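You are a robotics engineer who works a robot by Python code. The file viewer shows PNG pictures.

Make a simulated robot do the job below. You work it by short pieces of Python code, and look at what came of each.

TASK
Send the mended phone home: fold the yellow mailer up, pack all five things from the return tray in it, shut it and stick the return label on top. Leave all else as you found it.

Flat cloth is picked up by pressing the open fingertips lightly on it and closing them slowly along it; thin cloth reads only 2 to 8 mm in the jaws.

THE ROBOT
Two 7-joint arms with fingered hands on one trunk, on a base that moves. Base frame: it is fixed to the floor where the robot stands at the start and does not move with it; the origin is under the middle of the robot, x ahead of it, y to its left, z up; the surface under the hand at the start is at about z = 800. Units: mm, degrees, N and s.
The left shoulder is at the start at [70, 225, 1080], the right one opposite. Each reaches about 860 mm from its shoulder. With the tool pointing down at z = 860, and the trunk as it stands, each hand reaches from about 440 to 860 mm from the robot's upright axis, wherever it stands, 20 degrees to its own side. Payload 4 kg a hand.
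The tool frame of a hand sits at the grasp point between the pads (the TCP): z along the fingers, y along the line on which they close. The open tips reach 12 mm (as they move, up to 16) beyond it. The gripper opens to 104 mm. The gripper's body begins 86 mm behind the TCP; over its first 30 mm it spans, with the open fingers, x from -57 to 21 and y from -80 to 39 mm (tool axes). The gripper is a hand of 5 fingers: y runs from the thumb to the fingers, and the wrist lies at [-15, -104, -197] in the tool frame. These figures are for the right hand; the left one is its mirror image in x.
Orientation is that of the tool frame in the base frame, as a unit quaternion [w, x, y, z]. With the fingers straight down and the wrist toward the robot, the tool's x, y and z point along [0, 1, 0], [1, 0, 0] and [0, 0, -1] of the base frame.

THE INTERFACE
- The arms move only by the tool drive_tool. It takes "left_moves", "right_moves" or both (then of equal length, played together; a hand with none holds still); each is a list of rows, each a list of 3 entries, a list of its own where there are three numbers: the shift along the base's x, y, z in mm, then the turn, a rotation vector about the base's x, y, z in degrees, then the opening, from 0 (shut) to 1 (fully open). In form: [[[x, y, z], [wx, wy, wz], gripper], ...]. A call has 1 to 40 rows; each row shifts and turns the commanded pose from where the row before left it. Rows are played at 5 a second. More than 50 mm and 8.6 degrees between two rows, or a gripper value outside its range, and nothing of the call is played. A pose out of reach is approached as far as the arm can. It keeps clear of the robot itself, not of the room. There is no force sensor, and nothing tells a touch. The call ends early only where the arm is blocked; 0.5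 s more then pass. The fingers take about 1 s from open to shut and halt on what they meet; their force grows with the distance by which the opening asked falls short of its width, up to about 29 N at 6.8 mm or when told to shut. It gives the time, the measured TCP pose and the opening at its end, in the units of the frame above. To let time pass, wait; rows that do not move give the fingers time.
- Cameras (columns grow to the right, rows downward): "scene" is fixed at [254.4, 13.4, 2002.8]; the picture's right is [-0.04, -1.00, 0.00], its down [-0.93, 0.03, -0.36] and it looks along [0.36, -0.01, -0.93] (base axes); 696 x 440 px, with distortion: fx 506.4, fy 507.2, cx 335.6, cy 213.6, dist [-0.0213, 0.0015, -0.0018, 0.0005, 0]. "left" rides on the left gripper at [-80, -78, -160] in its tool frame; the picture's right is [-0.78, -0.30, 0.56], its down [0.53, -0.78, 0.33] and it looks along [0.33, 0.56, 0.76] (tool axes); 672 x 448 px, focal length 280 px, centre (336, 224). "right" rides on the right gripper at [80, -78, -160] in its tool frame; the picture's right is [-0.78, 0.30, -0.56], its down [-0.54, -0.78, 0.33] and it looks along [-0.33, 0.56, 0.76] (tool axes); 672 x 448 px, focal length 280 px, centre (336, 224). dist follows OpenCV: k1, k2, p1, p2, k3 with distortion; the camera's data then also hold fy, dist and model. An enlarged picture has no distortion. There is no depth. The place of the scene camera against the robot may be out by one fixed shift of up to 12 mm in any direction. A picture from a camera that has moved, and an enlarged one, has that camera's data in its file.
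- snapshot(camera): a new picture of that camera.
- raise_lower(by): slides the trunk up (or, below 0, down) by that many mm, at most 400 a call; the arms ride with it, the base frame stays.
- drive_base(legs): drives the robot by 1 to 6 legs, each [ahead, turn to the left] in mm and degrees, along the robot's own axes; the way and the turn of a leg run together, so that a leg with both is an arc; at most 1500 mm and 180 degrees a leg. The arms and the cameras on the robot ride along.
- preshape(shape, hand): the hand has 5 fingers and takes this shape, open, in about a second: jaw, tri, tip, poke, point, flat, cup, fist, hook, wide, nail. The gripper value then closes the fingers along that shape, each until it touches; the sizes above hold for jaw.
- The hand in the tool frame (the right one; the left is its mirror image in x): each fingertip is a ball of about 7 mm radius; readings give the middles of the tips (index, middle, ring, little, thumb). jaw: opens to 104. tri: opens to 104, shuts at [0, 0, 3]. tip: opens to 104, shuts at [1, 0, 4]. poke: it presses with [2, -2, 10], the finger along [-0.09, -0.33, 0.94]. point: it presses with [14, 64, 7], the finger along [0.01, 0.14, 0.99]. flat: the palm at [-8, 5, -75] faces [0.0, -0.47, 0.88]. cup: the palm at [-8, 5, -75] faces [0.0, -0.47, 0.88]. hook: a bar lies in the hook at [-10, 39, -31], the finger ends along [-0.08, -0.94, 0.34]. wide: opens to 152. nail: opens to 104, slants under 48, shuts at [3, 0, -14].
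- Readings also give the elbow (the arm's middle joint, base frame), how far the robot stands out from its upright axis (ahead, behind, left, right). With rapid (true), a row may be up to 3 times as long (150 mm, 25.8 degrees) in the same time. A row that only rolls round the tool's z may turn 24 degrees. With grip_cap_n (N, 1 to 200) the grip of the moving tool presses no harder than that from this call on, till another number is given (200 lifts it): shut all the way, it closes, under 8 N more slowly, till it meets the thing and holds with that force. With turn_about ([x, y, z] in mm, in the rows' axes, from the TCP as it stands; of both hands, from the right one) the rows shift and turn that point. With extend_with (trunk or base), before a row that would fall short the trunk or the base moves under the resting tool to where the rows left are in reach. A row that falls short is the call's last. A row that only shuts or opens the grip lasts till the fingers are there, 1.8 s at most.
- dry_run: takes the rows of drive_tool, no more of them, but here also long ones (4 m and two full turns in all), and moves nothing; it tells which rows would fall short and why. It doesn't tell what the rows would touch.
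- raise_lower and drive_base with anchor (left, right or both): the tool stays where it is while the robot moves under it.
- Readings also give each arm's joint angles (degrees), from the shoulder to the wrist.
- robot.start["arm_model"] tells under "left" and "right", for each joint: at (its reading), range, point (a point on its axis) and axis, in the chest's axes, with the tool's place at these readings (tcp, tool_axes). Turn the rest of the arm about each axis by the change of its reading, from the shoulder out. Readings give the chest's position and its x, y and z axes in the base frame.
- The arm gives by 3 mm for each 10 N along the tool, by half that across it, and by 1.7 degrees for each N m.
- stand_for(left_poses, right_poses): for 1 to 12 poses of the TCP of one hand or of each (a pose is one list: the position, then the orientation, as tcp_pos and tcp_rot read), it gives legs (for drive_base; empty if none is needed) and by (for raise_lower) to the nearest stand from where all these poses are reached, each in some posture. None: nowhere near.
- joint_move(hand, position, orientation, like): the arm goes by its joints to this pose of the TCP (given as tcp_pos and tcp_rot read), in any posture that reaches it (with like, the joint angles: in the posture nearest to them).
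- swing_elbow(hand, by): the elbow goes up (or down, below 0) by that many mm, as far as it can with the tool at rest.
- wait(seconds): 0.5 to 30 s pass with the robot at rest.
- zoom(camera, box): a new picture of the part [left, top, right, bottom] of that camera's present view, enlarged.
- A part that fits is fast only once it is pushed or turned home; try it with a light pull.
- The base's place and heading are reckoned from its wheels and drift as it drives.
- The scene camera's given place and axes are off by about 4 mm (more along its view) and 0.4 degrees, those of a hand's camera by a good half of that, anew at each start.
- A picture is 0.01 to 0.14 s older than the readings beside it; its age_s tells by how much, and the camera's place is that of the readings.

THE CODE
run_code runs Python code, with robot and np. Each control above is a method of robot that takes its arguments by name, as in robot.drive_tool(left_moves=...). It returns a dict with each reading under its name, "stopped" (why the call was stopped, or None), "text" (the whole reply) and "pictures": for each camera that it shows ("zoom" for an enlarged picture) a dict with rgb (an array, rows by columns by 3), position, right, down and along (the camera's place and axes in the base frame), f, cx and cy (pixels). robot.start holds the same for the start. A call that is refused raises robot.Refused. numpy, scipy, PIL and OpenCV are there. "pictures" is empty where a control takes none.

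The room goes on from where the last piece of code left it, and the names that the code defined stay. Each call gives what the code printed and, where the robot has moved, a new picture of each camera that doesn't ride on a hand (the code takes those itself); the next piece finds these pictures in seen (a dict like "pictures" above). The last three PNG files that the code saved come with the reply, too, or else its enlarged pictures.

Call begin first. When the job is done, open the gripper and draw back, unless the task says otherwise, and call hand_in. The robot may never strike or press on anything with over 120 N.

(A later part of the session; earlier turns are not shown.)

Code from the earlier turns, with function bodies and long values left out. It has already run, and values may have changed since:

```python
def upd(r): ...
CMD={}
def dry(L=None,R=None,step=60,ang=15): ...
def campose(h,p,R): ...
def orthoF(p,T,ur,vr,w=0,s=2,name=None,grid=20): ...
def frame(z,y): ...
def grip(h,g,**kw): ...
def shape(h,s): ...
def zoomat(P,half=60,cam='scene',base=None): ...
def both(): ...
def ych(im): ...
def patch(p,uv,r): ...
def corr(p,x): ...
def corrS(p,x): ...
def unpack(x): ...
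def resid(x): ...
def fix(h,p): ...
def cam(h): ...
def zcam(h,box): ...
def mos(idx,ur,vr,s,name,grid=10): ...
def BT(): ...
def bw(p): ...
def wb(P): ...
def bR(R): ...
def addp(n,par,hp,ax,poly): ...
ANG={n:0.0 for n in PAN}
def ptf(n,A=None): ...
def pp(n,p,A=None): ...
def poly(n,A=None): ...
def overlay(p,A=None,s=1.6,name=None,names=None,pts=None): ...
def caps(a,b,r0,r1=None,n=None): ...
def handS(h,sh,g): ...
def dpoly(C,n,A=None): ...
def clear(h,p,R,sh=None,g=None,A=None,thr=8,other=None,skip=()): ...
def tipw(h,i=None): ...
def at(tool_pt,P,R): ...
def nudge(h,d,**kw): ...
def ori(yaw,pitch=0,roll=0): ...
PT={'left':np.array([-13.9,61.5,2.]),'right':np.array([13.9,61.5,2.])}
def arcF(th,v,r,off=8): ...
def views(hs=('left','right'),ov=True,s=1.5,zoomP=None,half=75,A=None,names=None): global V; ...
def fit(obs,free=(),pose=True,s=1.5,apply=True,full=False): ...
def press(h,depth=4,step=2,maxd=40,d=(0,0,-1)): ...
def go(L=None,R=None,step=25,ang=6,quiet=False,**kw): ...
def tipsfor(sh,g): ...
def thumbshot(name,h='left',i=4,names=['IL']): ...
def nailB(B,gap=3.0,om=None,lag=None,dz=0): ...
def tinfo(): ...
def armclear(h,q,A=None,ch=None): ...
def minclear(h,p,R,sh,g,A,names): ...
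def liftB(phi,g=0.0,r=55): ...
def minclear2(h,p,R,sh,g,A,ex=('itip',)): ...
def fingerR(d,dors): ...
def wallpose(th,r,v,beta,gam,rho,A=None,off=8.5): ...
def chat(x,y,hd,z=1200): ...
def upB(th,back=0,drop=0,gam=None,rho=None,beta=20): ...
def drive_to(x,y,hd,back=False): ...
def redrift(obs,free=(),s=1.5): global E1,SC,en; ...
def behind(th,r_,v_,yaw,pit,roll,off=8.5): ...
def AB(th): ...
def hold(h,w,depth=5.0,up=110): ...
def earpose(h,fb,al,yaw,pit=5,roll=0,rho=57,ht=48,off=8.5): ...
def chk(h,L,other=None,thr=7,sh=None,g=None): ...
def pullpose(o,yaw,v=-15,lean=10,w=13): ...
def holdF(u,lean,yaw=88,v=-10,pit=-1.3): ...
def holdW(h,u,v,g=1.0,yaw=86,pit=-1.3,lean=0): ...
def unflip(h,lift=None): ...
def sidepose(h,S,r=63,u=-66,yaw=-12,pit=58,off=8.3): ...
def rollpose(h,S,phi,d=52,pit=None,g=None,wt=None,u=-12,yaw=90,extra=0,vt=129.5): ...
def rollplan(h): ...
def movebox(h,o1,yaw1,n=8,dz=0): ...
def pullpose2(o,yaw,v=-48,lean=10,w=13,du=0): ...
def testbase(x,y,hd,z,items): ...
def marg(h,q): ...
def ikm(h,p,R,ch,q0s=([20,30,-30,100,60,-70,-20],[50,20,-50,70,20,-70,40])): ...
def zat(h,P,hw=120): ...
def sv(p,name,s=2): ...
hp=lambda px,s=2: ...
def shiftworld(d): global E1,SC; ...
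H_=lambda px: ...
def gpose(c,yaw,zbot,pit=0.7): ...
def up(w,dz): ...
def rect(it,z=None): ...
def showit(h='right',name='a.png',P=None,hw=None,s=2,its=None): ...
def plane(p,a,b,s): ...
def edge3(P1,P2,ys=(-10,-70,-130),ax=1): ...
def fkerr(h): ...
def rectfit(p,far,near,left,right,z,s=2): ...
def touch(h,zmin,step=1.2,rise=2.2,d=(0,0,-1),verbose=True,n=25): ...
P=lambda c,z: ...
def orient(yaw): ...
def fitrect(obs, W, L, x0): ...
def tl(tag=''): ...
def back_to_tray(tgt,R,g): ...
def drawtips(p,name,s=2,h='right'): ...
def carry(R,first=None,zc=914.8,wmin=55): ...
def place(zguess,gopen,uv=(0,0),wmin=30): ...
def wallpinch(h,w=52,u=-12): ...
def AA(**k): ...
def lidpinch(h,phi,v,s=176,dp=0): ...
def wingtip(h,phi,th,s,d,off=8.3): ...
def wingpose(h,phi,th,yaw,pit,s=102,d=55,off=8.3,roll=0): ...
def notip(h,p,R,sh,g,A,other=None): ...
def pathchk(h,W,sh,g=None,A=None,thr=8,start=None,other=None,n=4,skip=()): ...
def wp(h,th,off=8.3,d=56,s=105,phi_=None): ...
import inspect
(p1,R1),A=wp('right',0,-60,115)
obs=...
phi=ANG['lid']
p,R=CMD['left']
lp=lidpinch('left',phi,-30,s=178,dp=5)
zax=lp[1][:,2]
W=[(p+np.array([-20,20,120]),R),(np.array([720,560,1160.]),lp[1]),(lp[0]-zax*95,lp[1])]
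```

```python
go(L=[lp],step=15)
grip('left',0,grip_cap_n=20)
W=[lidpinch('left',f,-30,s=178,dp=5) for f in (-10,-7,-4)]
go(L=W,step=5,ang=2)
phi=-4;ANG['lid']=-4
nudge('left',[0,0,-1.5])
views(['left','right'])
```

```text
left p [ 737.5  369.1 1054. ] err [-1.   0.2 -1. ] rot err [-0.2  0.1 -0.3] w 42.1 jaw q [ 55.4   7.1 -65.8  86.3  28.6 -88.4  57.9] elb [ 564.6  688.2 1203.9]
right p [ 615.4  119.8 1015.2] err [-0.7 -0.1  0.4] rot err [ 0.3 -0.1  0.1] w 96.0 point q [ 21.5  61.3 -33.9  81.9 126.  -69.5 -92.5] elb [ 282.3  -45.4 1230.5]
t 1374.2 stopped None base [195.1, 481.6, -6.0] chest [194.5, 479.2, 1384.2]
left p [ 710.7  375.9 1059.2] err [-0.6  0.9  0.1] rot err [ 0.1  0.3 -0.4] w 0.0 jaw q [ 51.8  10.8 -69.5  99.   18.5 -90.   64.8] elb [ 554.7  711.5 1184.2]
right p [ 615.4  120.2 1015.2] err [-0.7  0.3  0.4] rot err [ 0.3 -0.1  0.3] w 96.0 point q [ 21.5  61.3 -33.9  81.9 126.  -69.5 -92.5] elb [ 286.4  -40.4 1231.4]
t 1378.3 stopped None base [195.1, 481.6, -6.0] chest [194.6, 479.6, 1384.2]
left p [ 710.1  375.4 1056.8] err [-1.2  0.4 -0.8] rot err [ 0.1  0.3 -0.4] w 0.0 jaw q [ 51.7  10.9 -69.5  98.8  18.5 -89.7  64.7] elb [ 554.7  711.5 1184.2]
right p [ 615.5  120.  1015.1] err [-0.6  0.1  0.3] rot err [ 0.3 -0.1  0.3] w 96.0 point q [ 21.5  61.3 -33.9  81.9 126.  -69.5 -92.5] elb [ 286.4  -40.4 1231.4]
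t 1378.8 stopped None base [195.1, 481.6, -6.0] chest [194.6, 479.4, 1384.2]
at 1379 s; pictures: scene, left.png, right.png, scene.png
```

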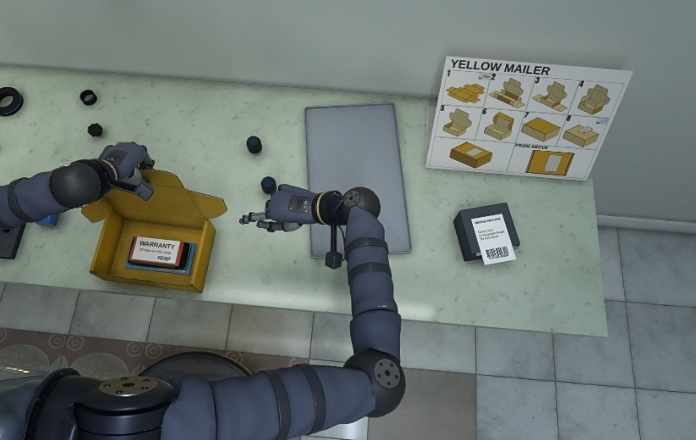

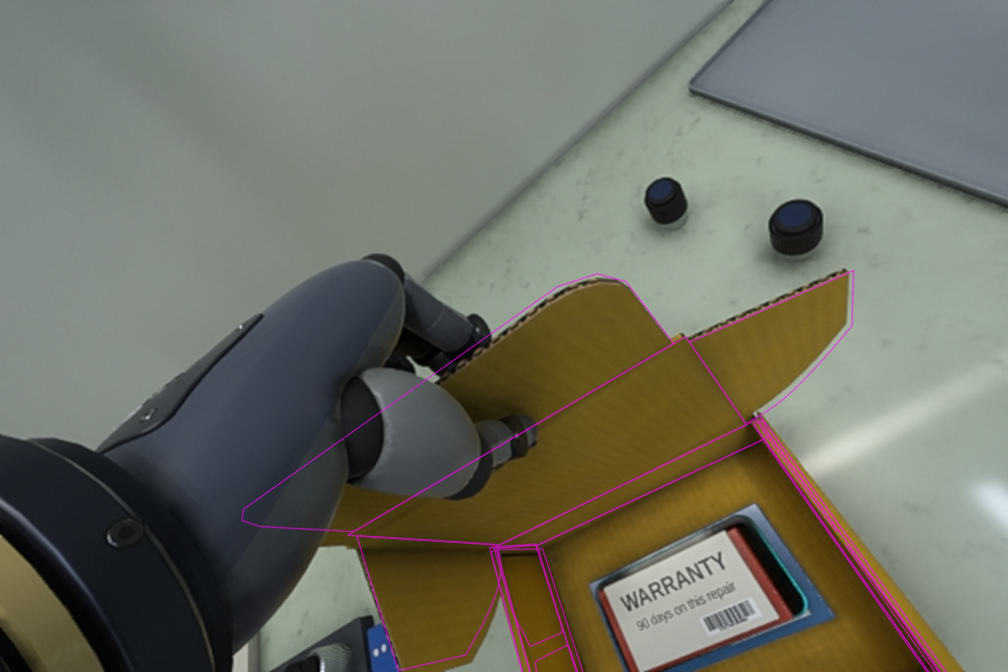

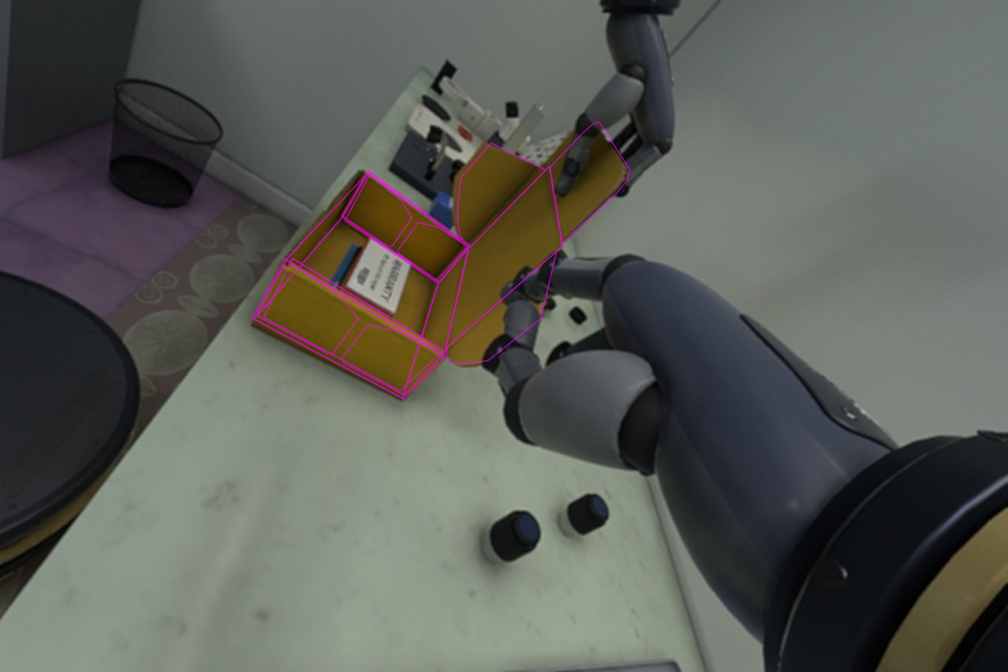

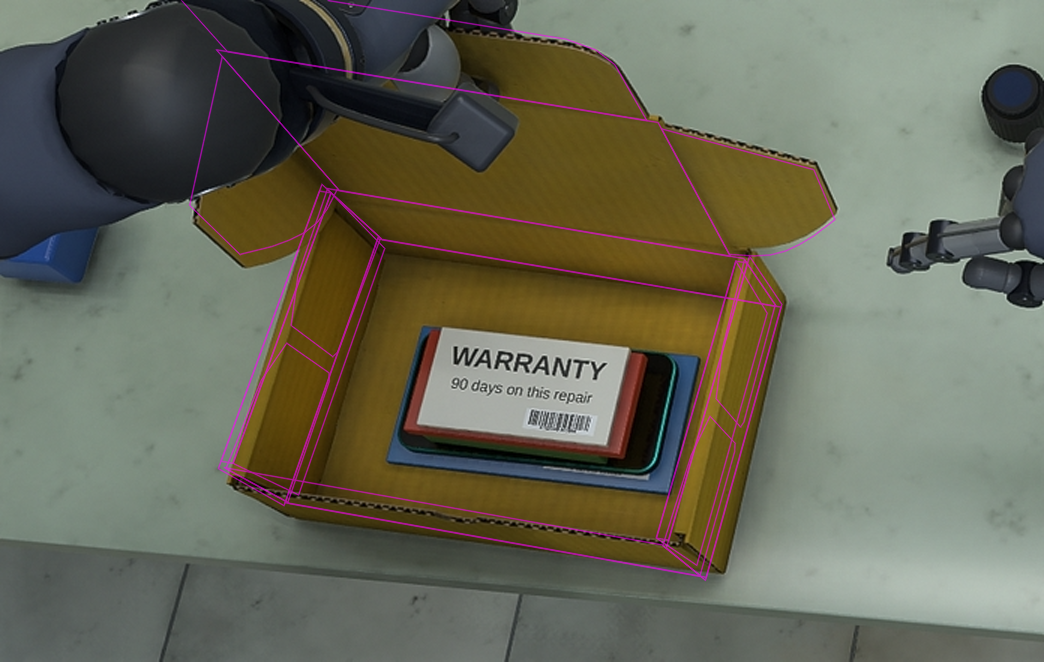

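```python
obs=[(V['scene'],'F',(-158.5,117.5),(234,484)),(V['scene'],'F',(-158.5,-117.5),(685,541)),(V['scene'],'WR',(283,-180),(817,161)),(V['scene'],'WR',(226,-180),(837,209)),(V['scene'],'lid',(312.5,-110),(659,117)),
(V['scene'],'WL',(226,180),(244,266)),(V['scene'],'WL',(283,180),(195,219)),(V['scene'],'SR',(-81,-120.3),(724,572)),(V['scene'],'SR',(81,-120.3),(786,300)),(V['scene'],'SL',(-81,120.3),(290,517)),
(V['left'],'WR',(283,-180),(847,270)),(V['left'],'WR',(226,-180),(846,322)),(V['left'],'lid',(312.5,-110),(682,333)),(V['left'],'lid',(312.5,110),(354,547)),
(V['right'],'SR',(-81,-120.3),(252,322)),(V['right'],'SR',(81,-120.3),(402,399)),(V['right'],'F',(-158.5,117.5),(362,171)),(V['right'],'WL',(283,180),(487,144))]
nudge('left',[0,0,-1.5])
fit(obs,free=('lid','WL','WR'))
phi=ANG['lid']
W=[wp('right',*a)[0] for a in [(0,-60,115),(0,22,110),(0,20,56)]]
print(pathchk('right',W,'point',0,None,thr=6))
go(R=W,step=15)
views(['left','right'])
```

```text
left p [ 710.4  375.3 1056.7] err [-0.9  0.3  0.6] rot err [ 0.1  0.3 -0.4] w 0.0 jaw q [ 51.7  10.9 -69.5  98.7  18.4 -89.6  64.7] elb [ 554.7  711.5 1184.2]
right p [ 615.3  120.  1015.2] err [-0.8  0.1  0.4] rot err [ 0.3 -0.1  0.1] w 96.0 point q [ 21.5  61.3 -34.   81.9 126.  -69.5 -92.5] elb [ 285.7  -41.7 1231.3]
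t 1379.2 stopped None base [195.1, 481.6, -6.0] chest [194.4, 479.4, 1384.2]
box [626.  420.4 802.8] -10.19 shift [-2.6 -3.6  2.3] {'lid': np.float64(-3.9), 'WL': np.float64(92.2), 'WR': np.float64(-0.5)} res [1.5, 4.1, 0.9, 1.9, 0.5, 0.9, 0.1, 3.2, 1.2, 1.7, 2.7, 1.5, 0.8, 3.1, 2.1, 4.2, 1.3, 4.4]
[]
left p [ 710.1  375.5 1056.8] err [-1.2  0.5  0.7] rot err [ 0.1  0.3 -0.6] w 0.0 jaw q [ 51.6  10.9 -69.6  98.6  18.4 -89.4  64.7] elb [ 553.9  712.2 1186.3]
right p [701.3 179.1 965. ] err [-1.3  0.3  1.3] rot err [ 0.4 -0.   0.2] w 96.0 point q [ 37.   41.5 -42.9  60.1 116.6 -72.8 -95.4] elb [ 383.6   23.3 1190.1]
t 1382.3 stopped None base [195.1, 481.6, -6.0] chest [193.7, 478.8, 1383.7]
at 1382 s; pictures: scene, left.png, right.png, scene.png
```

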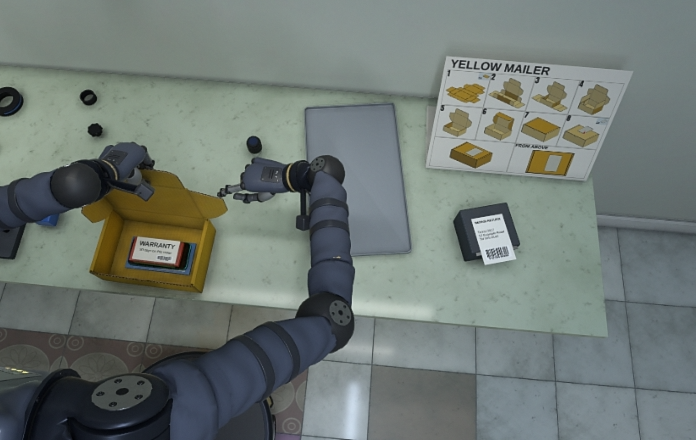

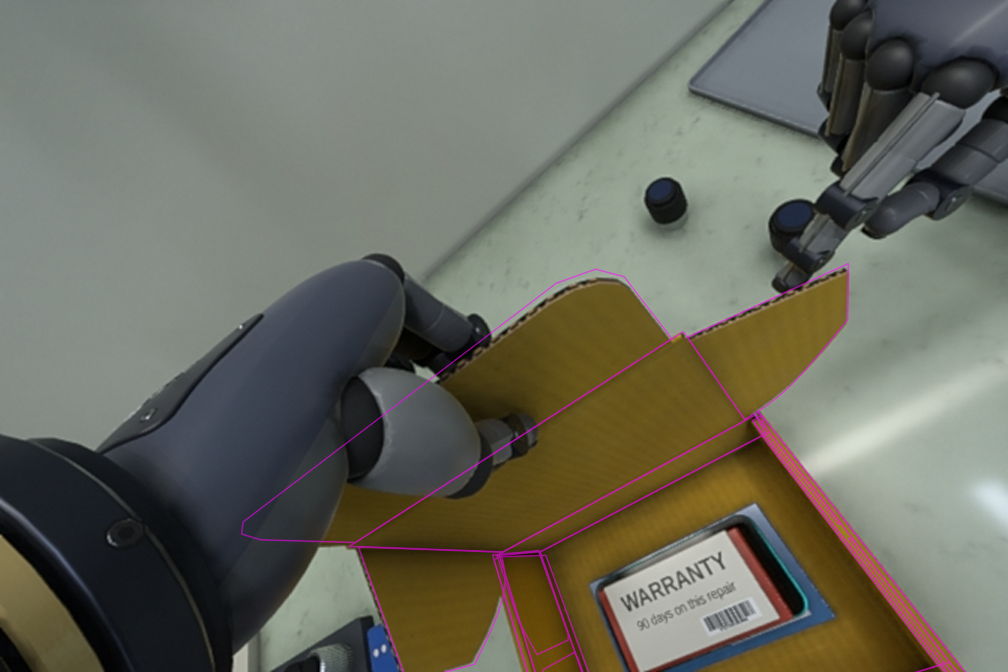

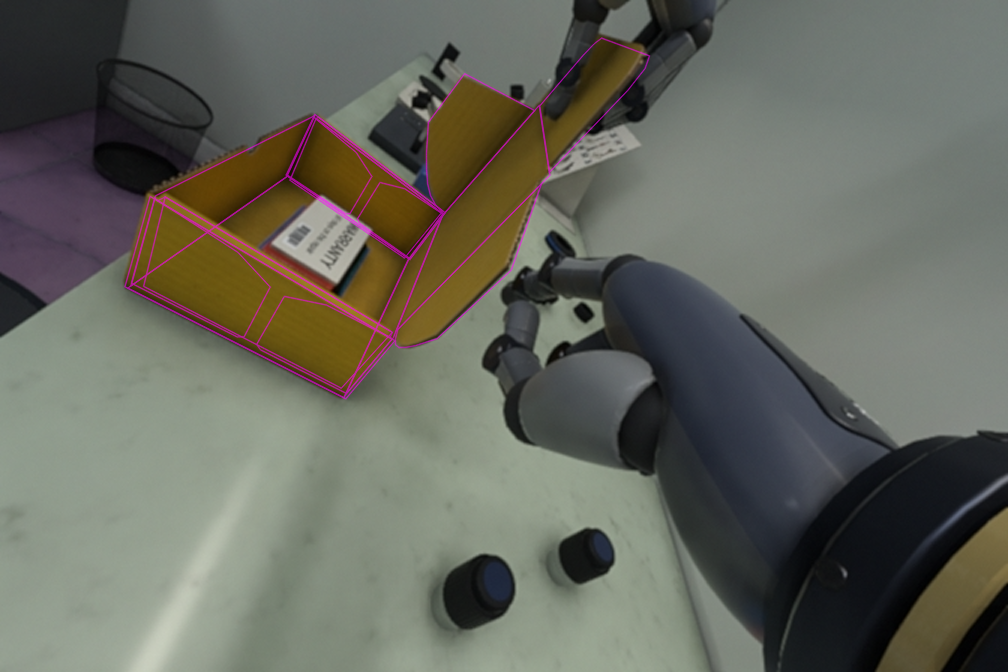

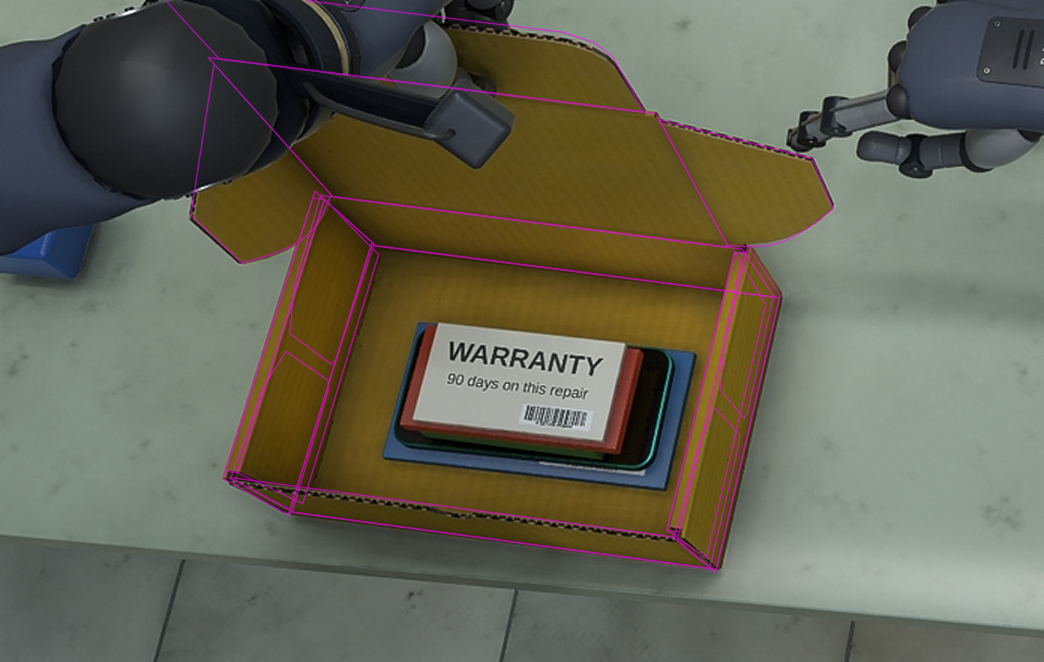

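```python
W=[wp('right',th,d=55)[0] for th in [0,10,20,30,40,50,60]]
go(R=W,step=6,ang=3)
ANG['WR']=60
views(['left','right'])
```

```text
left p [ 709.3  374.7 1057.3] err [-2.  -0.3  1.2] rot err [ 0.2  0.4 -0.6] w 0.0 jaw q [ 51.6  10.9 -69.6  98.7  18.5 -89.5  64.6] elb [ 553.9  712.2 1186.3]
right p [631.6 212.7 964.7] err [-1.3 -0.5  0.2] rot err [ 0.3 -0.2 -0. ] w 96.0 point q [ 16.   53.2 -37.1  88.4 121.1 -49.8 -87.2] elb [ 283.   -15.  1190.3]
t 1385.6 stopped None base [195.1, 481.6, -6.0] chest [193.6, 478.6, 1383.6]
at 1386 s; pictures: scene, left.png, right.png, scene.png
```

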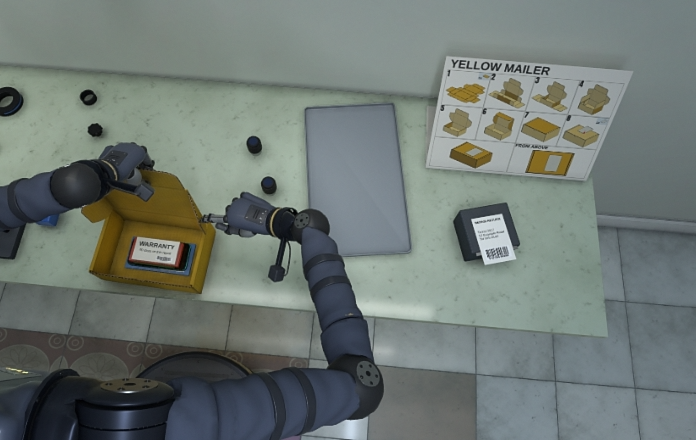

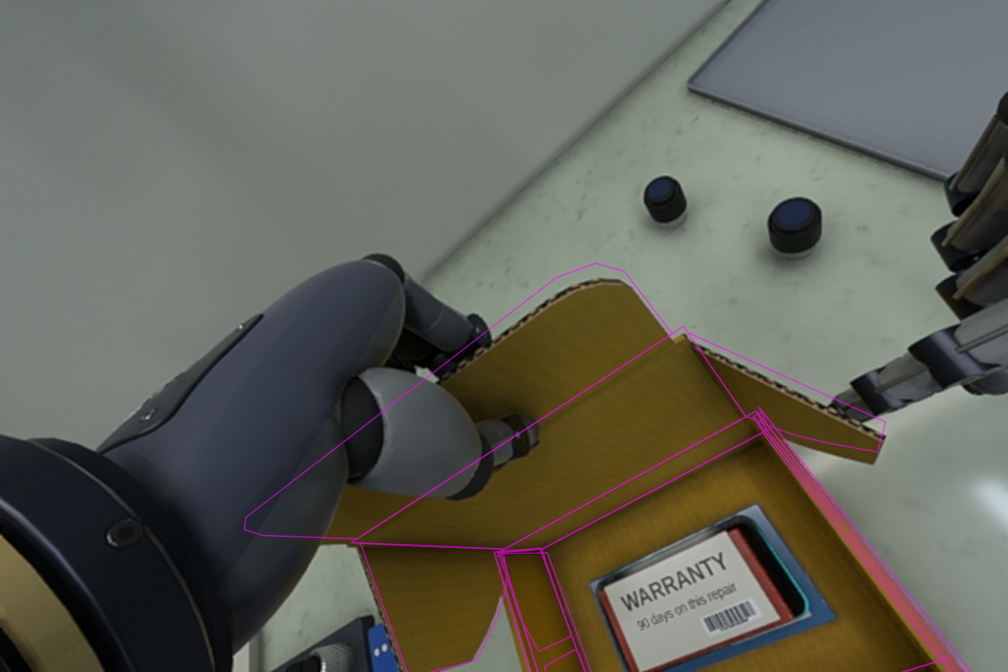

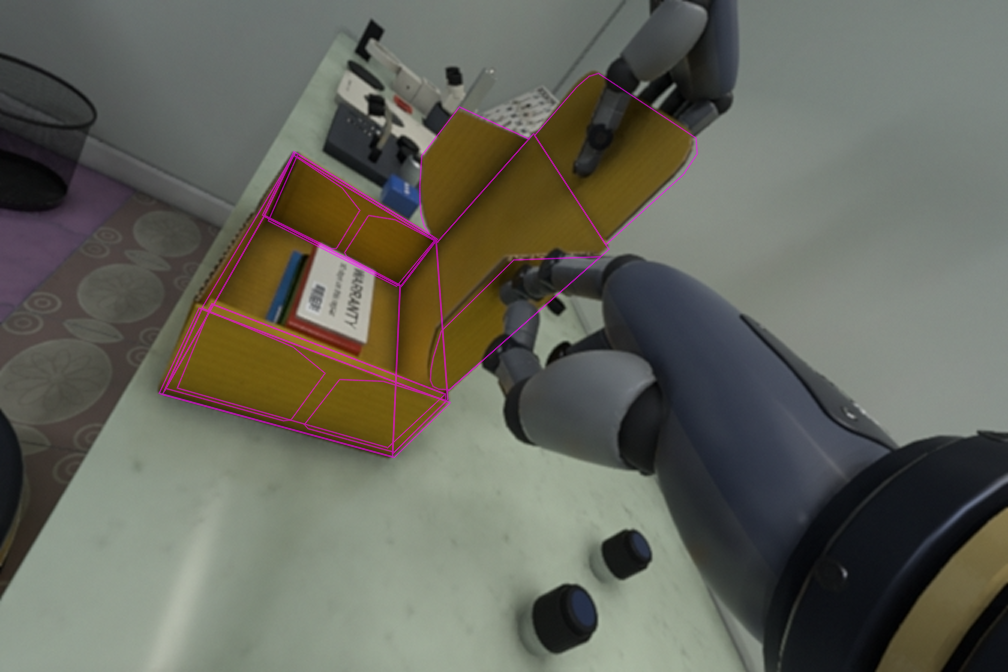

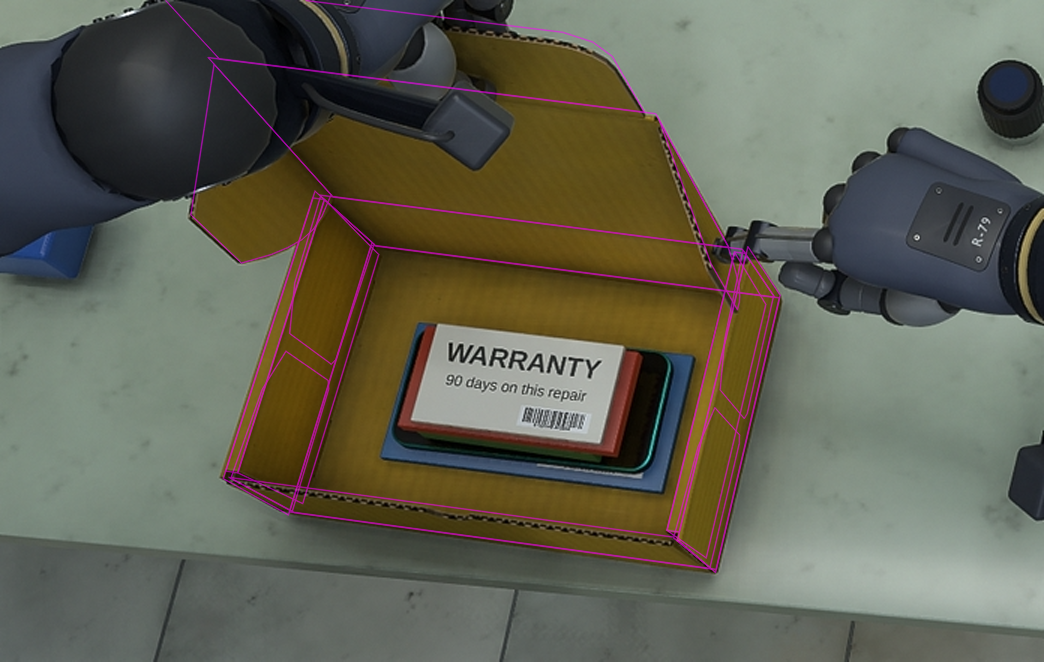

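```python
(p,R),A=wp('right',133,d=55)
tr=np.array([p+R@t for t in np.array([[14,64,7],[14,60,-30],[14,55,-70],[0,0,-60],[20,30,-100]])])
print(np.round([wb(x) for x in tr])); print(np.round([wb(x) for x in tipw('left')]))
W=[wp('right',th,d=55)[0] for th in [70,80,90,98,105]]
go(R=W,step=6,ang=3)
ANG['WR']=105
views(['left','right'])
```

```text
[[  43.  -74.  183.]
 [  33.  -94.  214.]
 [  21. -115.  246.]
 [  14. -160.  210.]
 [  -1. -145.  259.]]
[[ 95. -37. 252.]
 [ 96. -20. 252.]
 [ 96.  -3. 255.]
 [ 95.  11. 267.]
 [ 82. -32. 251.]]
left p [ 709.4  374.5 1057.2] err [-1.9 -0.5  1.1] rot err [ 0.2  0.4 -0.6] w 0.0 jaw q [ 51.6  10.9 -69.6  98.7  18.5 -89.4  64.6] elb [ 553.9  712.2 1186.3]
right p [618.9 258.7 963.2] err [-1.2 -0.2  0.5] rot err [0.1 0.1 0.4] w 0.0 point q [  8.7  53.4 -37.6  99.2 116.8 -32.8 -80. ] elb [ 256.9  -12.1 1182.9]
t 1388.1 stopped None base [195.1, 481.6, -6.1] chest [193.5, 478.6, 1383.6]
at 1388 s; pictures: scene, left.png, right.png, scene.png
```

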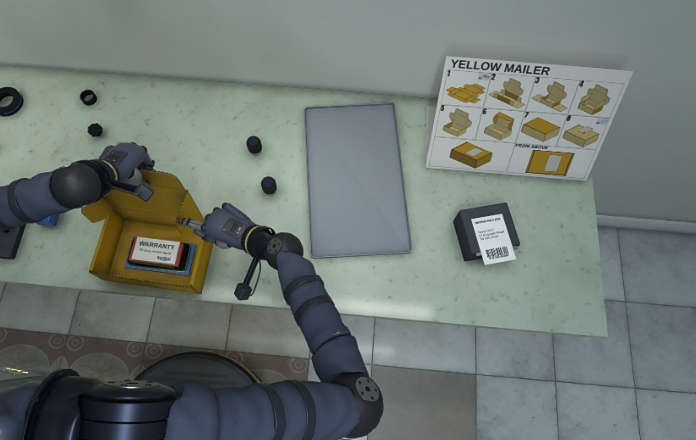

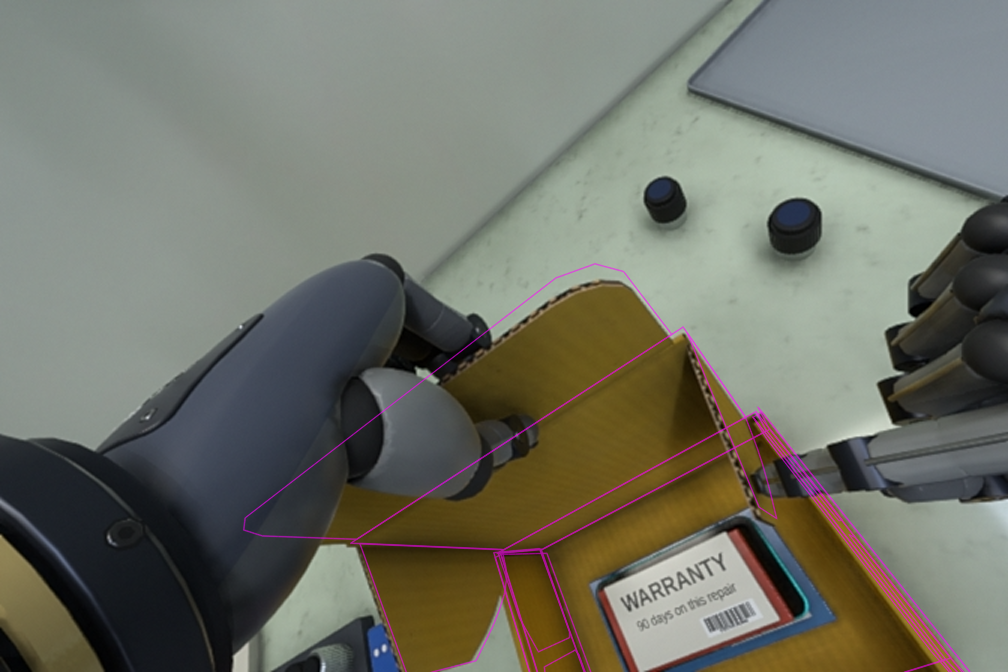

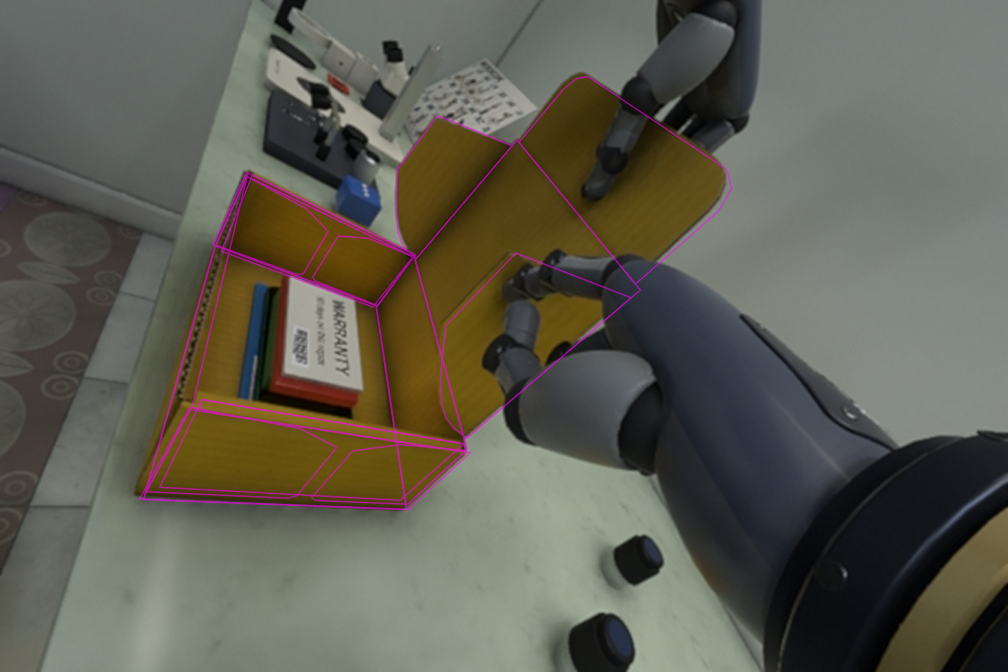

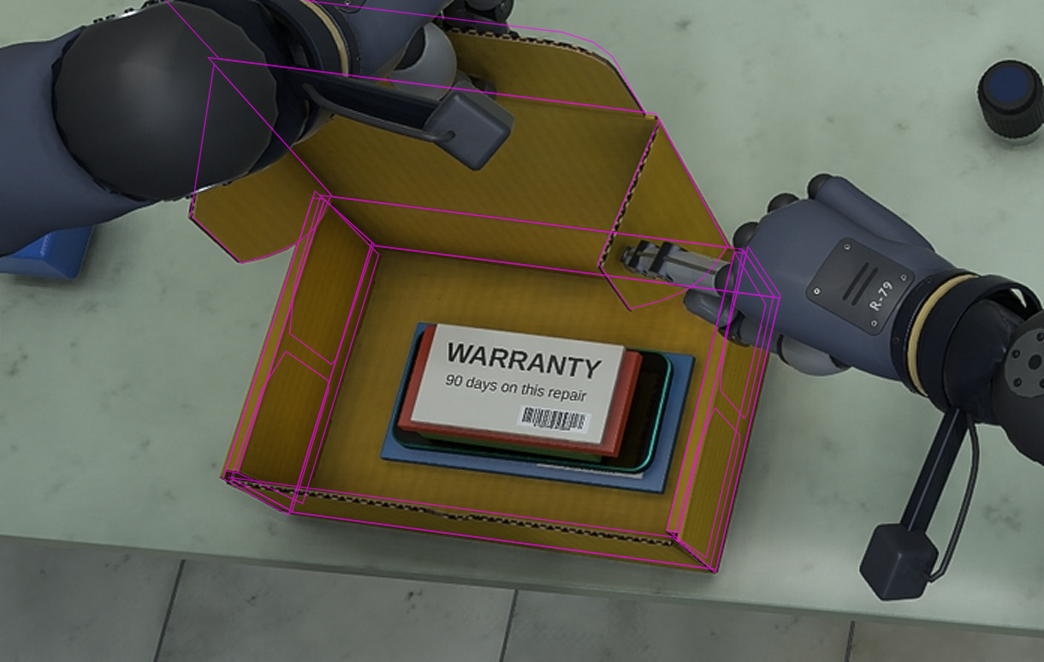

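```python
W=[wp('right',th,d=55)[0] for th in [112,120,127,134]]
go(R=W,step=6,ang=3)
ANG['WR']=134
views(['left'])
import shutil; shutil.copy('left.png','left134.png')
W=[wp('right',th,d=55)[0] for th in [125,115,105,95,85,75]]+[wp('right',75,off=40,d=55)[0]]
go(R=W,step=8,ang=3)
upd(robot.wait(seconds=1.0))
ANG['WR']=90
views(['left','right'])
```

```text
left p [ 709.7  374.4 1057.2] err [-1.6 -0.6  1.1] rot err [ 0.2  0.3 -0.6] w 0.0 jaw q [ 51.5  10.9 -69.6  98.6  18.4 -89.3  64.6] elb [ 552.9  708.  1189. ]
right p [628.5 286.8 961.5] err [-1.7  1.5  1.1] rot err [ 0.5 -0.3  0.5] w 95.9 point q [  9.2  51.5 -41.6 101.4 113.3 -23.1 -75.7] elb [ 258.5   -7.1 1173. ]
t 1390.1 stopped None base [195.1, 481.6, -6.1] chest [193.7, 479.9, 1384.2]
left p [ 709.6  374.6 1057.2] err [-1.7 -0.4  1.1] rot err [ 0.1  0.4 -0.4] w 0.0 jaw q [ 51.5  10.9 -69.6  98.6  18.4 -89.4  64.7] elb [ 552.7  712.6 1187. ]
right p [627.5 196.6 965. ] err [0.2 0.4 1.5] rot err [ 0.3 -0.2  0.2] w 95.9 point q [ 11.7  54.3 -33.3  88.7 123.1 -48.5 -88.8] elb [ 266.8  -22.7 1191.8]
t 1393.8 stopped None base [195.1, 481.6, -6.0] chest [193.7, 480.1, 1384.1]
at 1395 s; pictures: scene, left.png, right.png, scene.png
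```

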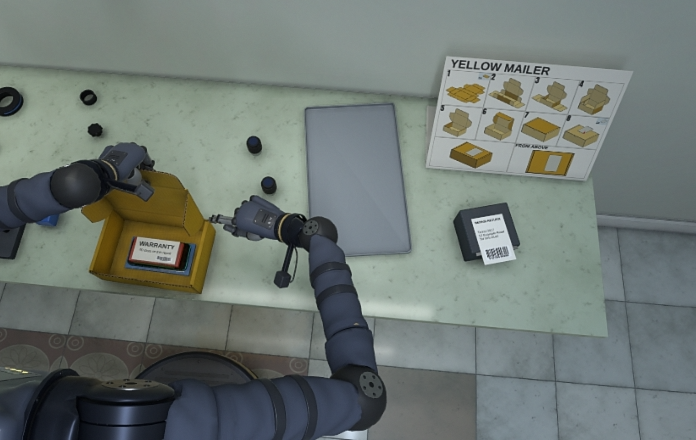

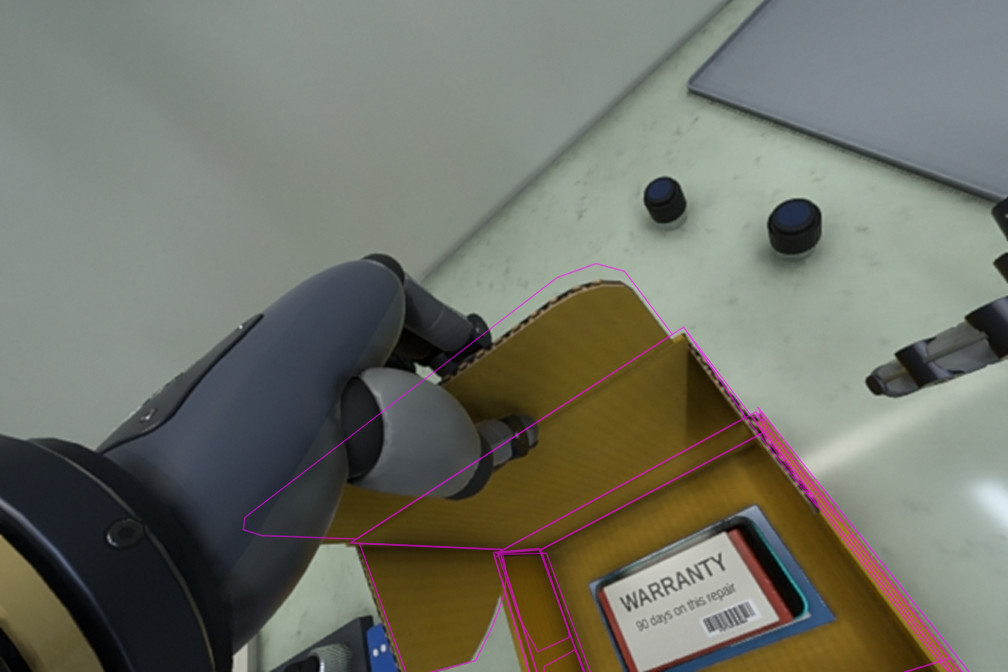

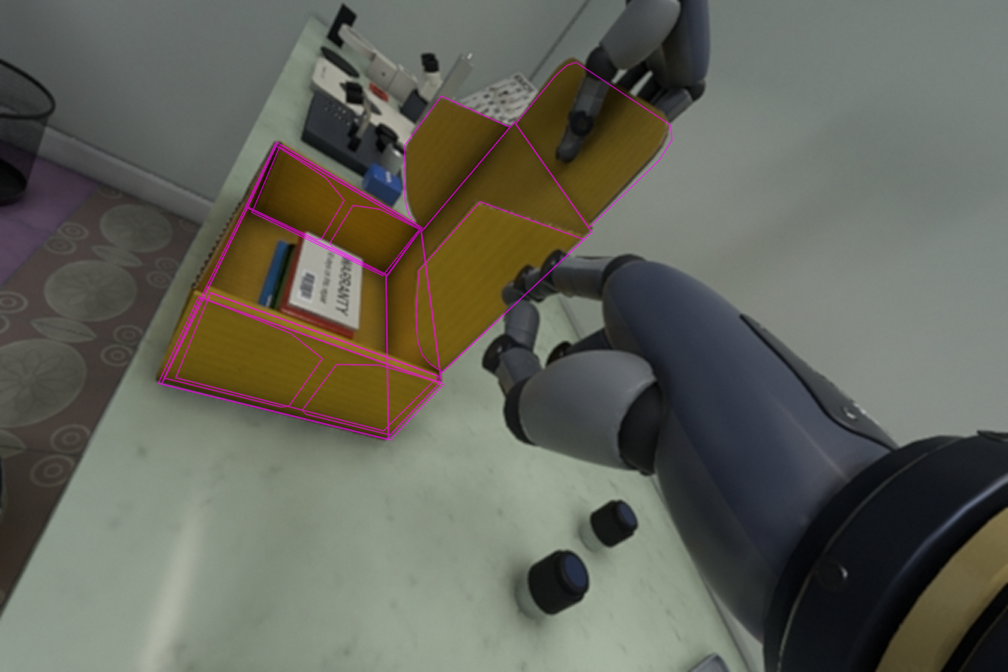

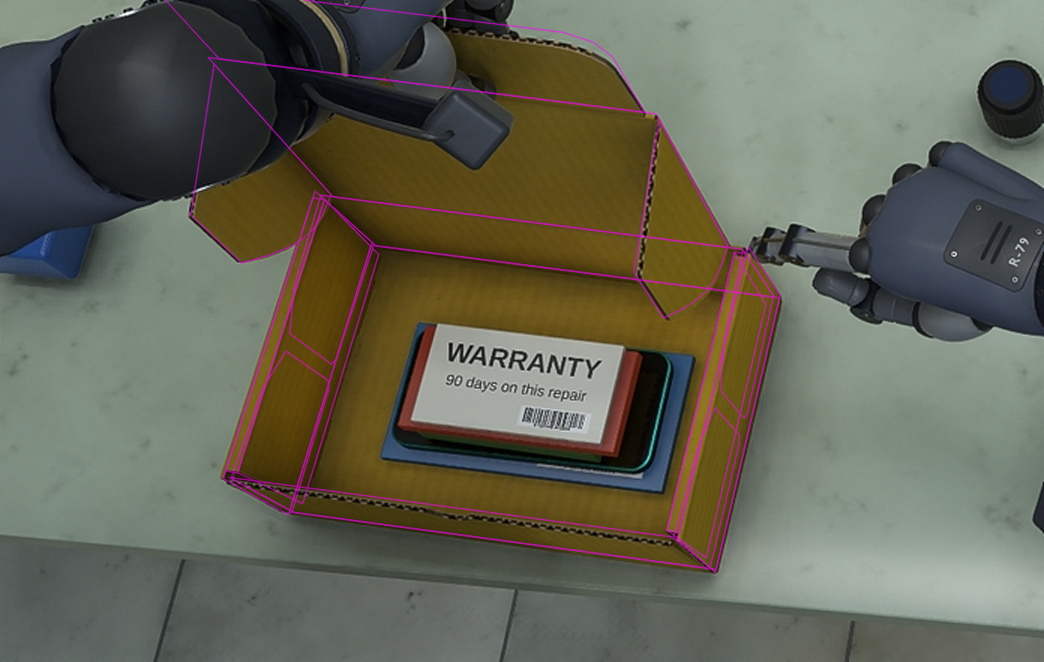

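```python
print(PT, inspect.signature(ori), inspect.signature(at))
print(np.round(ori(0,0),2)); print(np.round(ori(15,55),2))
print(at(PT['right'],np.array([700,400,1000.]),ori(15,55)))
def stopP(s0,v=-10,ph=0,off=8.3,yaw=15,pit=55):
    R=ori(yaw,pit); Pt=pp('lid',[158+s0,v,off],AA(lid=ph)); r=at(PT['right'],Pt,R)
    return r if isinstance(r,tuple) else (r,R)
def tuckP(h,th,r=60,v=0,ph=0,off=8.3,yaw=-90,pit=20):
    R=ori(yaw,pit); Pt=pp('T',[312.5+r,v,-off],AA(lid=ph,T=th)); q=at(PT[h],Pt,R)
    return q if isinstance(q,tuple) else (q,R)
for th,s0 in [(0,128),(30,128),(60,125),(75,105),(85,92),(95,80),(103,72)]:
    A=AA(lid=0,T=th)
    a=stopP(s0); b=tuckP('left',th)
    print(th,s0,np.round(a[0]),clear('right',a[0],a[1],'point',0,A,thr=10),'|',np.round(b[0]),clear('left',b[0],b[1],'point',0,A,thr=10))
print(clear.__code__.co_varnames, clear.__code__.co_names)
```

```text
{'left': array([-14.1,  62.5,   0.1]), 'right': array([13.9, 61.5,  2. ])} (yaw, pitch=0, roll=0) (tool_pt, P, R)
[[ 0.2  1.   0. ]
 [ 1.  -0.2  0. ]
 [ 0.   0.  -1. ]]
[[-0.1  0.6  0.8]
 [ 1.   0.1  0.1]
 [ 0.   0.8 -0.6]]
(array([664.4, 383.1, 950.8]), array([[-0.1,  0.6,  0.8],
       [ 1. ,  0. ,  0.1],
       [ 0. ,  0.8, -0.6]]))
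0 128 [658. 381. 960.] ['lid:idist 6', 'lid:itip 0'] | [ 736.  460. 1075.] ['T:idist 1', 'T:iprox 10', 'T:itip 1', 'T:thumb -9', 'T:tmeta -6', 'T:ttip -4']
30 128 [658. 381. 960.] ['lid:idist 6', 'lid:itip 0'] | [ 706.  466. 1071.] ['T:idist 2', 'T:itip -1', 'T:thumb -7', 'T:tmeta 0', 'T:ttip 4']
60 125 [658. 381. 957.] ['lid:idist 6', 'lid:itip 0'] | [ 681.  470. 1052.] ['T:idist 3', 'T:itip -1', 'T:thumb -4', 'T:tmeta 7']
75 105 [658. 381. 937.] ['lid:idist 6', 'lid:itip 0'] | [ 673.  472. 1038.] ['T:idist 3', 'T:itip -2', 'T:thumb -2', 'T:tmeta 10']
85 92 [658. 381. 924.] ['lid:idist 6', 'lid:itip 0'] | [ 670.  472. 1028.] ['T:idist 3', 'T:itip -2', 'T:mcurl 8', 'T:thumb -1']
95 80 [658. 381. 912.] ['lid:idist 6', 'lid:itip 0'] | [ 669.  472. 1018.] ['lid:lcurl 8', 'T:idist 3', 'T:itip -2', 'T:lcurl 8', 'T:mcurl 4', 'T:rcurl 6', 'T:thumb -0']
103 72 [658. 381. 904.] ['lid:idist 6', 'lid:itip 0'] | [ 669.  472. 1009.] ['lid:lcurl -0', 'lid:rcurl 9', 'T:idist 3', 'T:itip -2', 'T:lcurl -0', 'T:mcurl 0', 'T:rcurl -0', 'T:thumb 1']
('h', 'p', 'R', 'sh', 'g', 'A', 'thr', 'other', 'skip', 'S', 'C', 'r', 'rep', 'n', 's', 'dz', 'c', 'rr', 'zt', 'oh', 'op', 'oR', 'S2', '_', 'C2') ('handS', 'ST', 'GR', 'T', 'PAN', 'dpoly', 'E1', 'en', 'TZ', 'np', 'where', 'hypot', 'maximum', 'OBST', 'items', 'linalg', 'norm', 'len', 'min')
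at 1395 s; pictures: none, as the robot has not moved
```

```python
def minclr(h,pose,A,skip=(),sh='point',g=0,other=None,thr=40):
    L=clear(h,pose[0],pose[1],sh,g,A,thr=thr,other=other)
    vals=[(float(x.split()[-1]),x) for x in L if not any(x.startswith(s) for s in skip)]
    return min(vals) if vals else (thr,'')
def tuckP(h,th,r=60,v=0,ph=0,off=8.3,yaw=-90,pit=20,roll=0):
    R=ori(yaw,pit,roll); Pt=pp('T',[312.5+r,v,-off],AA(lid=ph,T=th)); return at(PT[h],Pt,R)
res=[]
for yaw in [-90,-60,-30,0]:
  for pit in [-20,-10,0,10,20,30]:
    for roll in [-20,0,20]:
        out=[]
        for th in [0,35,70,103]:
            out.append(minclr('left',tuckP('left',th,yaw=yaw,pit=pit,roll=roll),AA(lid=0,T=th),skip=('T:itip','T:idist')))
        res.append((min(o[0] for o in out),yaw,pit,roll,[o[1] for o in out]))
res.sort(key=lambda x:-x[0])
for r in res[:15]: print(r)
S=handS('left','point',0)
print([(s[0] if isinstance(s[0],str) else None) for s in S][:5], len(S), S[0])
```

```text
(15.0, -30, -20, 0, ['T:ttip 15', 'T:ttip 21', 'T:ttip 30', 'T:iprox 34'])
(15.0, 0, -20, 0, ['T:ttip 15', 'T:ttip 21', 'T:ttip 30', 'T:iprox 34'])
(14.0, -90, -20, 0, ['T:ttip 14', 'T:ttip 22', 'T:ttip 32', 'T:lcurl 31'])
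(14.0, -60, -20, 0, ['T:ttip 14', 'T:ttip 21', 'T:ttip 30', 'T:iprox 34'])
(14.0, 0, -10, 0, ['T:iprox 14', 'T:ttip 19', 'T:ttip 27', 'T:iprox 36'])
(13.0, -60, -20, -20, ['T:ttip 14', 'T:ttip 22', 'T:thumb 32', 'T:lcurl 13'])
(13.0, -60, -20, 20, ['T:iprox 13', 'T:ttip 18', 'T:ttip 28', 'T:iprox 35'])
(13.0, -60, -10, 20, ['T:iprox 13', 'T:ttip 16', 'T:ttip 24', 'T:ttip 33'])
(13.0, -30, -20, 20, ['T:iprox 13', 'T:ttip 19', 'T:ttip 28', 'T:iprox 34'])
(13.0, -30, -10, 0, ['T:mcurl 13', 'T:ttip 18', 'T:ttip 27', 'T:iprox 35'])
(13.0, 0, -20, 20, ['T:ttip 13', 'T:ttip 18', 'T:ttip 27', 'T:iprox 33'])
(13.0, 0, -10, 20, ['T:iprox 13', 'T:ttip 16', 'T:ttip 25', 'T:ttip 33'])
(13.0, 0, 0, 0, ['T:iprox 13', 'T:ttip 17', 'T:ttip 25', 'T:ttip 34'])
(13.0, 0, 30, 0, ['T:iprox 13', 'T:iprox 13', 'T:ttip 18', 'T:ttip 25'])
(12.0, -60, 0, 20, ['T:iprox 12', 'T:ttip 13', 'T:thumb 21', 'T:thumb 30'])
[None, np.str_('iprox')] 2 [[ -10.    28.   -71.     9. ]
 [ -10.3   31.4  -66.     9. ]
 [ -10.6   34.7  -61.     9. ]
 [ -10.9   38.1  -55.9    9. ]
 [ -11.2   41.5  -50.9    9. ]
 [ -11.4   44.8  -45.9    9. ]
 [ -11.7   48.2  -40.9    9. ]
 [ -12.    51.5  -35.8    9. ]
 [ -12.    51.5  -35.8    8.5]
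 [ -12.3   53.2  -29.5    8.2]
 [ -12.7   54.9  -23.2    8. ]
 [ -13.    56.5  -16.9    7.8]
 [ -13.3   58.2  -10.6    7.5]
 [ -13.6   59.8   -4.3    7.2]
 [ -13.9   61.5    2.     7. ]
 [  10.    32.   -74.     9. ]
 [  10.    31.7  -67.9    9. ]
 [  10.    31.4  -61.7    9. ]
 [  10.    31.1  -55.6    9. ]
 [  10.    30.9  -49.4    9. ]
 [  10.    30.6  -43.3    9. ]
 [  10.    30.3  -37.1    9. ]
 [  10.    30.   -31.     9. ]
 [  10.    30.   -31.     9. ]
 [  10.    23.   -30.8    9. ]
 [  10.    16.   -30.5    9. ]
 [  10.     9.   -30.2    9. ]
 [  10.     2.   -30.     9. ]
 [  10.     2.   -30.     8. ]
 [  10.    -0.3  -36.3    8. ]
 [   9.9   -2.6  -42.6    8. ]
 [   9.9   -4.9  -48.9    8. ]
 [   9.9   -7.2  -55.2    8. ]
 [  28.    28.   -76.     9. ]
 [  28.    28.3  -70.     9. ]
 [  28.    28.6  -64.     9. ]
 [  28.    28.9  -58.     9. ]
 [  28.    29.1  -52.     9. ]
 [  28.    29.4  -46.     9. ]
 [  28.    29.7  -40.     9. ]
 [  28.    30.   -34.     9. ]
 [  28.    30.   -34.     9. ]
 [  28.    23.   -34.     9. ]
 [  28.    16.   -34.     9. ]
 [  28.     9.   -34.     9. ]
 [  28.     2.   -34.     9. ]
 [  28.     2.   -34.     8. ]
 [  27.3   -0.9  -40.5    8. ]
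 [  26.6   -3.8  -47.     8. ]
 [  25.9   -6.8  -53.4    8. ]
 [  25.2   -9.7  -59.9    8. ]
 [  44.    18.   -80.     9. ]
 [  44.    19.7  -73.9    9. ]
 [  44.    21.4  -67.7    9. ]
 [  44.    23.1  -61.6    9. ]
 [  44.    24.9  -55.4    9. ]
 [  44.    26.6  -49.3    9. ]
 [  44.    28.3  -43.1    9. ]
 [  44.    30.   -37.     9. ]
 [  44.    30.   -37.     9. ]
 [  44.    23.   -37.2    9. ]
 [  44.    16.   -37.5    9. ]
 [  44.     9.   -37.8    9. ]
 [  44.     2.   -38.     9. ]
 [  44.     2.   -38.     8. ]
 [  42.2   -1.1  -44.     8. ]
 [  40.5   -4.2  -50.     8. ]
 [  38.8   -7.3  -55.9    8. ]
 [  37.   -10.4  -61.9    8. ]
 [  -8.   -30.   -88.    15. ]
 [  -9.7  -28.9  -82.3   14.6]
 [ -11.4  -27.7  -76.6   14.1]
 [ -13.1  -26.6  -70.9   13.7]
 [ -14.9  -25.4  -65.1   13.3]
 [ -16.6  -24.3  -59.4   12.9]
 [ -18.3  -23.1  -53.7   12.4]
 [ -20.   -22.   -48.    12. ]
 [ -20.   -22.   -48.    10. ]
 [ -20.   -17.2  -43.2   10. ]
 [ -20.   -12.4  -38.4   10. ]
 [ -20.    -7.6  -33.6   10. ]
 [ -20.    -2.8  -28.8   10. ]
 [ -20.     2.   -24.    10. ]
 [ -20.     2.   -24.     9.5]
 [ -19.6    8.4  -24.6    9.1]
 [ -19.3   14.8  -25.3    8.7]
 [ -18.9   21.1  -25.9    8.3]
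 [ -18.6   27.5  -26.6    7.9]
 [ -18.2   33.9  -27.2    7.5]
 [   3.   -35.  -115.    19. ]
 [   1.   -21.2 -106.5   18.2]
 [  -1.    -7.5  -98.    17.5]
 [  -3.     6.2  -89.5   16.8]
 [  -5.    20.   -81.    16. ]
 [  13.2  -35.  -115.    19. ]
 [  12.9  -20.2 -107.2   18.2]
 [  12.6   -5.5  -99.5   17.5]
 [  12.3    9.2  -91.8   16.8]
 [  12.    24.   -84.    16. ]
 [  22.2  -35.  -115.    19. ]
 [  23.4  -21.2 -107.8   18.2]
 [  24.6   -7.5 -100.5   17.5]
 [  25.8    6.2  -93.2   16.8]
 [  27.    20.   -86.    16. ]
 [  30.6  -35.  -115.    19. ]
 [  33.2  -23.8 -108.8   18.2]
 [  35.8  -12.5 -102.5   17.5]
 [  38.4   -1.2  -96.2   16.8]
 [  41.    10.   -90.    16. ]
 [  15.   -58.  -136.    38. ]
 [  15.   -73.3 -156.3   41.3]
 [  15.   -88.7 -176.7   44.7]
 [  15.  -104.  -197.    48. ]
 [ -20.   -70.  -150.    10. ]
 [ -33.3  -74.7 -156.    10. ]
 [ -46.7  -79.3 -162.    10. ]
 [ -60.   -84.  -168.    10. ]
 [ -85.   -86.  -171.    24. ]]
at 1395 s; pictures: none, as the robot has not moved
```

```python
def tuckL(th,r=60,v=-5,ph=0,off=8.3): return tuckP('left',th,r,v,ph,off,yaw=-30,pit=-10)
SEQ=[(0,128),(15,128),(30,128),(45,128),(60,122),(68,112),(75,102),(85,88),(95,76),(103,68)]
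for th,s0 in SEQ:
    A=AA(lid=0,T=th); a=stopP(s0); b=tuckL(th)
    print(th,s0,minclr('right',a,A,skip=('lid:itip','lid:idist')),minclr('left',b,A,skip=('T:itip','T:idist'),other=('right',a[0],a[1])))
p,R=CMD['right']
pre=stopP(128,off=120)
WRp=[(p+np.array([-70,-10,10]),R),stopP(128,v=-120,off=130),pre,stopP(128)]
print(pathchk('right',WRp,'point',0,None,thr=12,other=('left',)+tuple(CMD['left'])))
r=dry(None,WRp+[stopP(68)])
```

```text
Traceback (most recent call last):
  File "code223", line 2, in minclr
    L=clear(h,pose[0],pose[1],sh,g,A,thr=thr,other=other)
  File "code18", line 14, in clear
    S2,_=handS(oh,other[2] if len(other)>2 else ST[oh+'_shape'],other[3] if len(other)>3 else GR[oh]); C2=op+S2[:,:3]@oR.T
         ~~~~~^^^^^^^^^^^^^^^^^^^^^^^^^^^^^^^^^^^^^^^^^^^^^^^^^^^^^^^^^^^^^^^^^^^^^^^^^^^^^^^^^^^^^^^
  File "code17", line 64, in handS
    T=tipsfor(sh,g); S=[]; lab=[]
  File "code29", line 4, in tipsfor
    if sh=='wide':
       ^^^^^^^^^^
ValueError: The truth value of an array with more than one element is ambiguous. Use a.any() or a.all()
at 1395 s; pictures: none, as the robot has not moved
```

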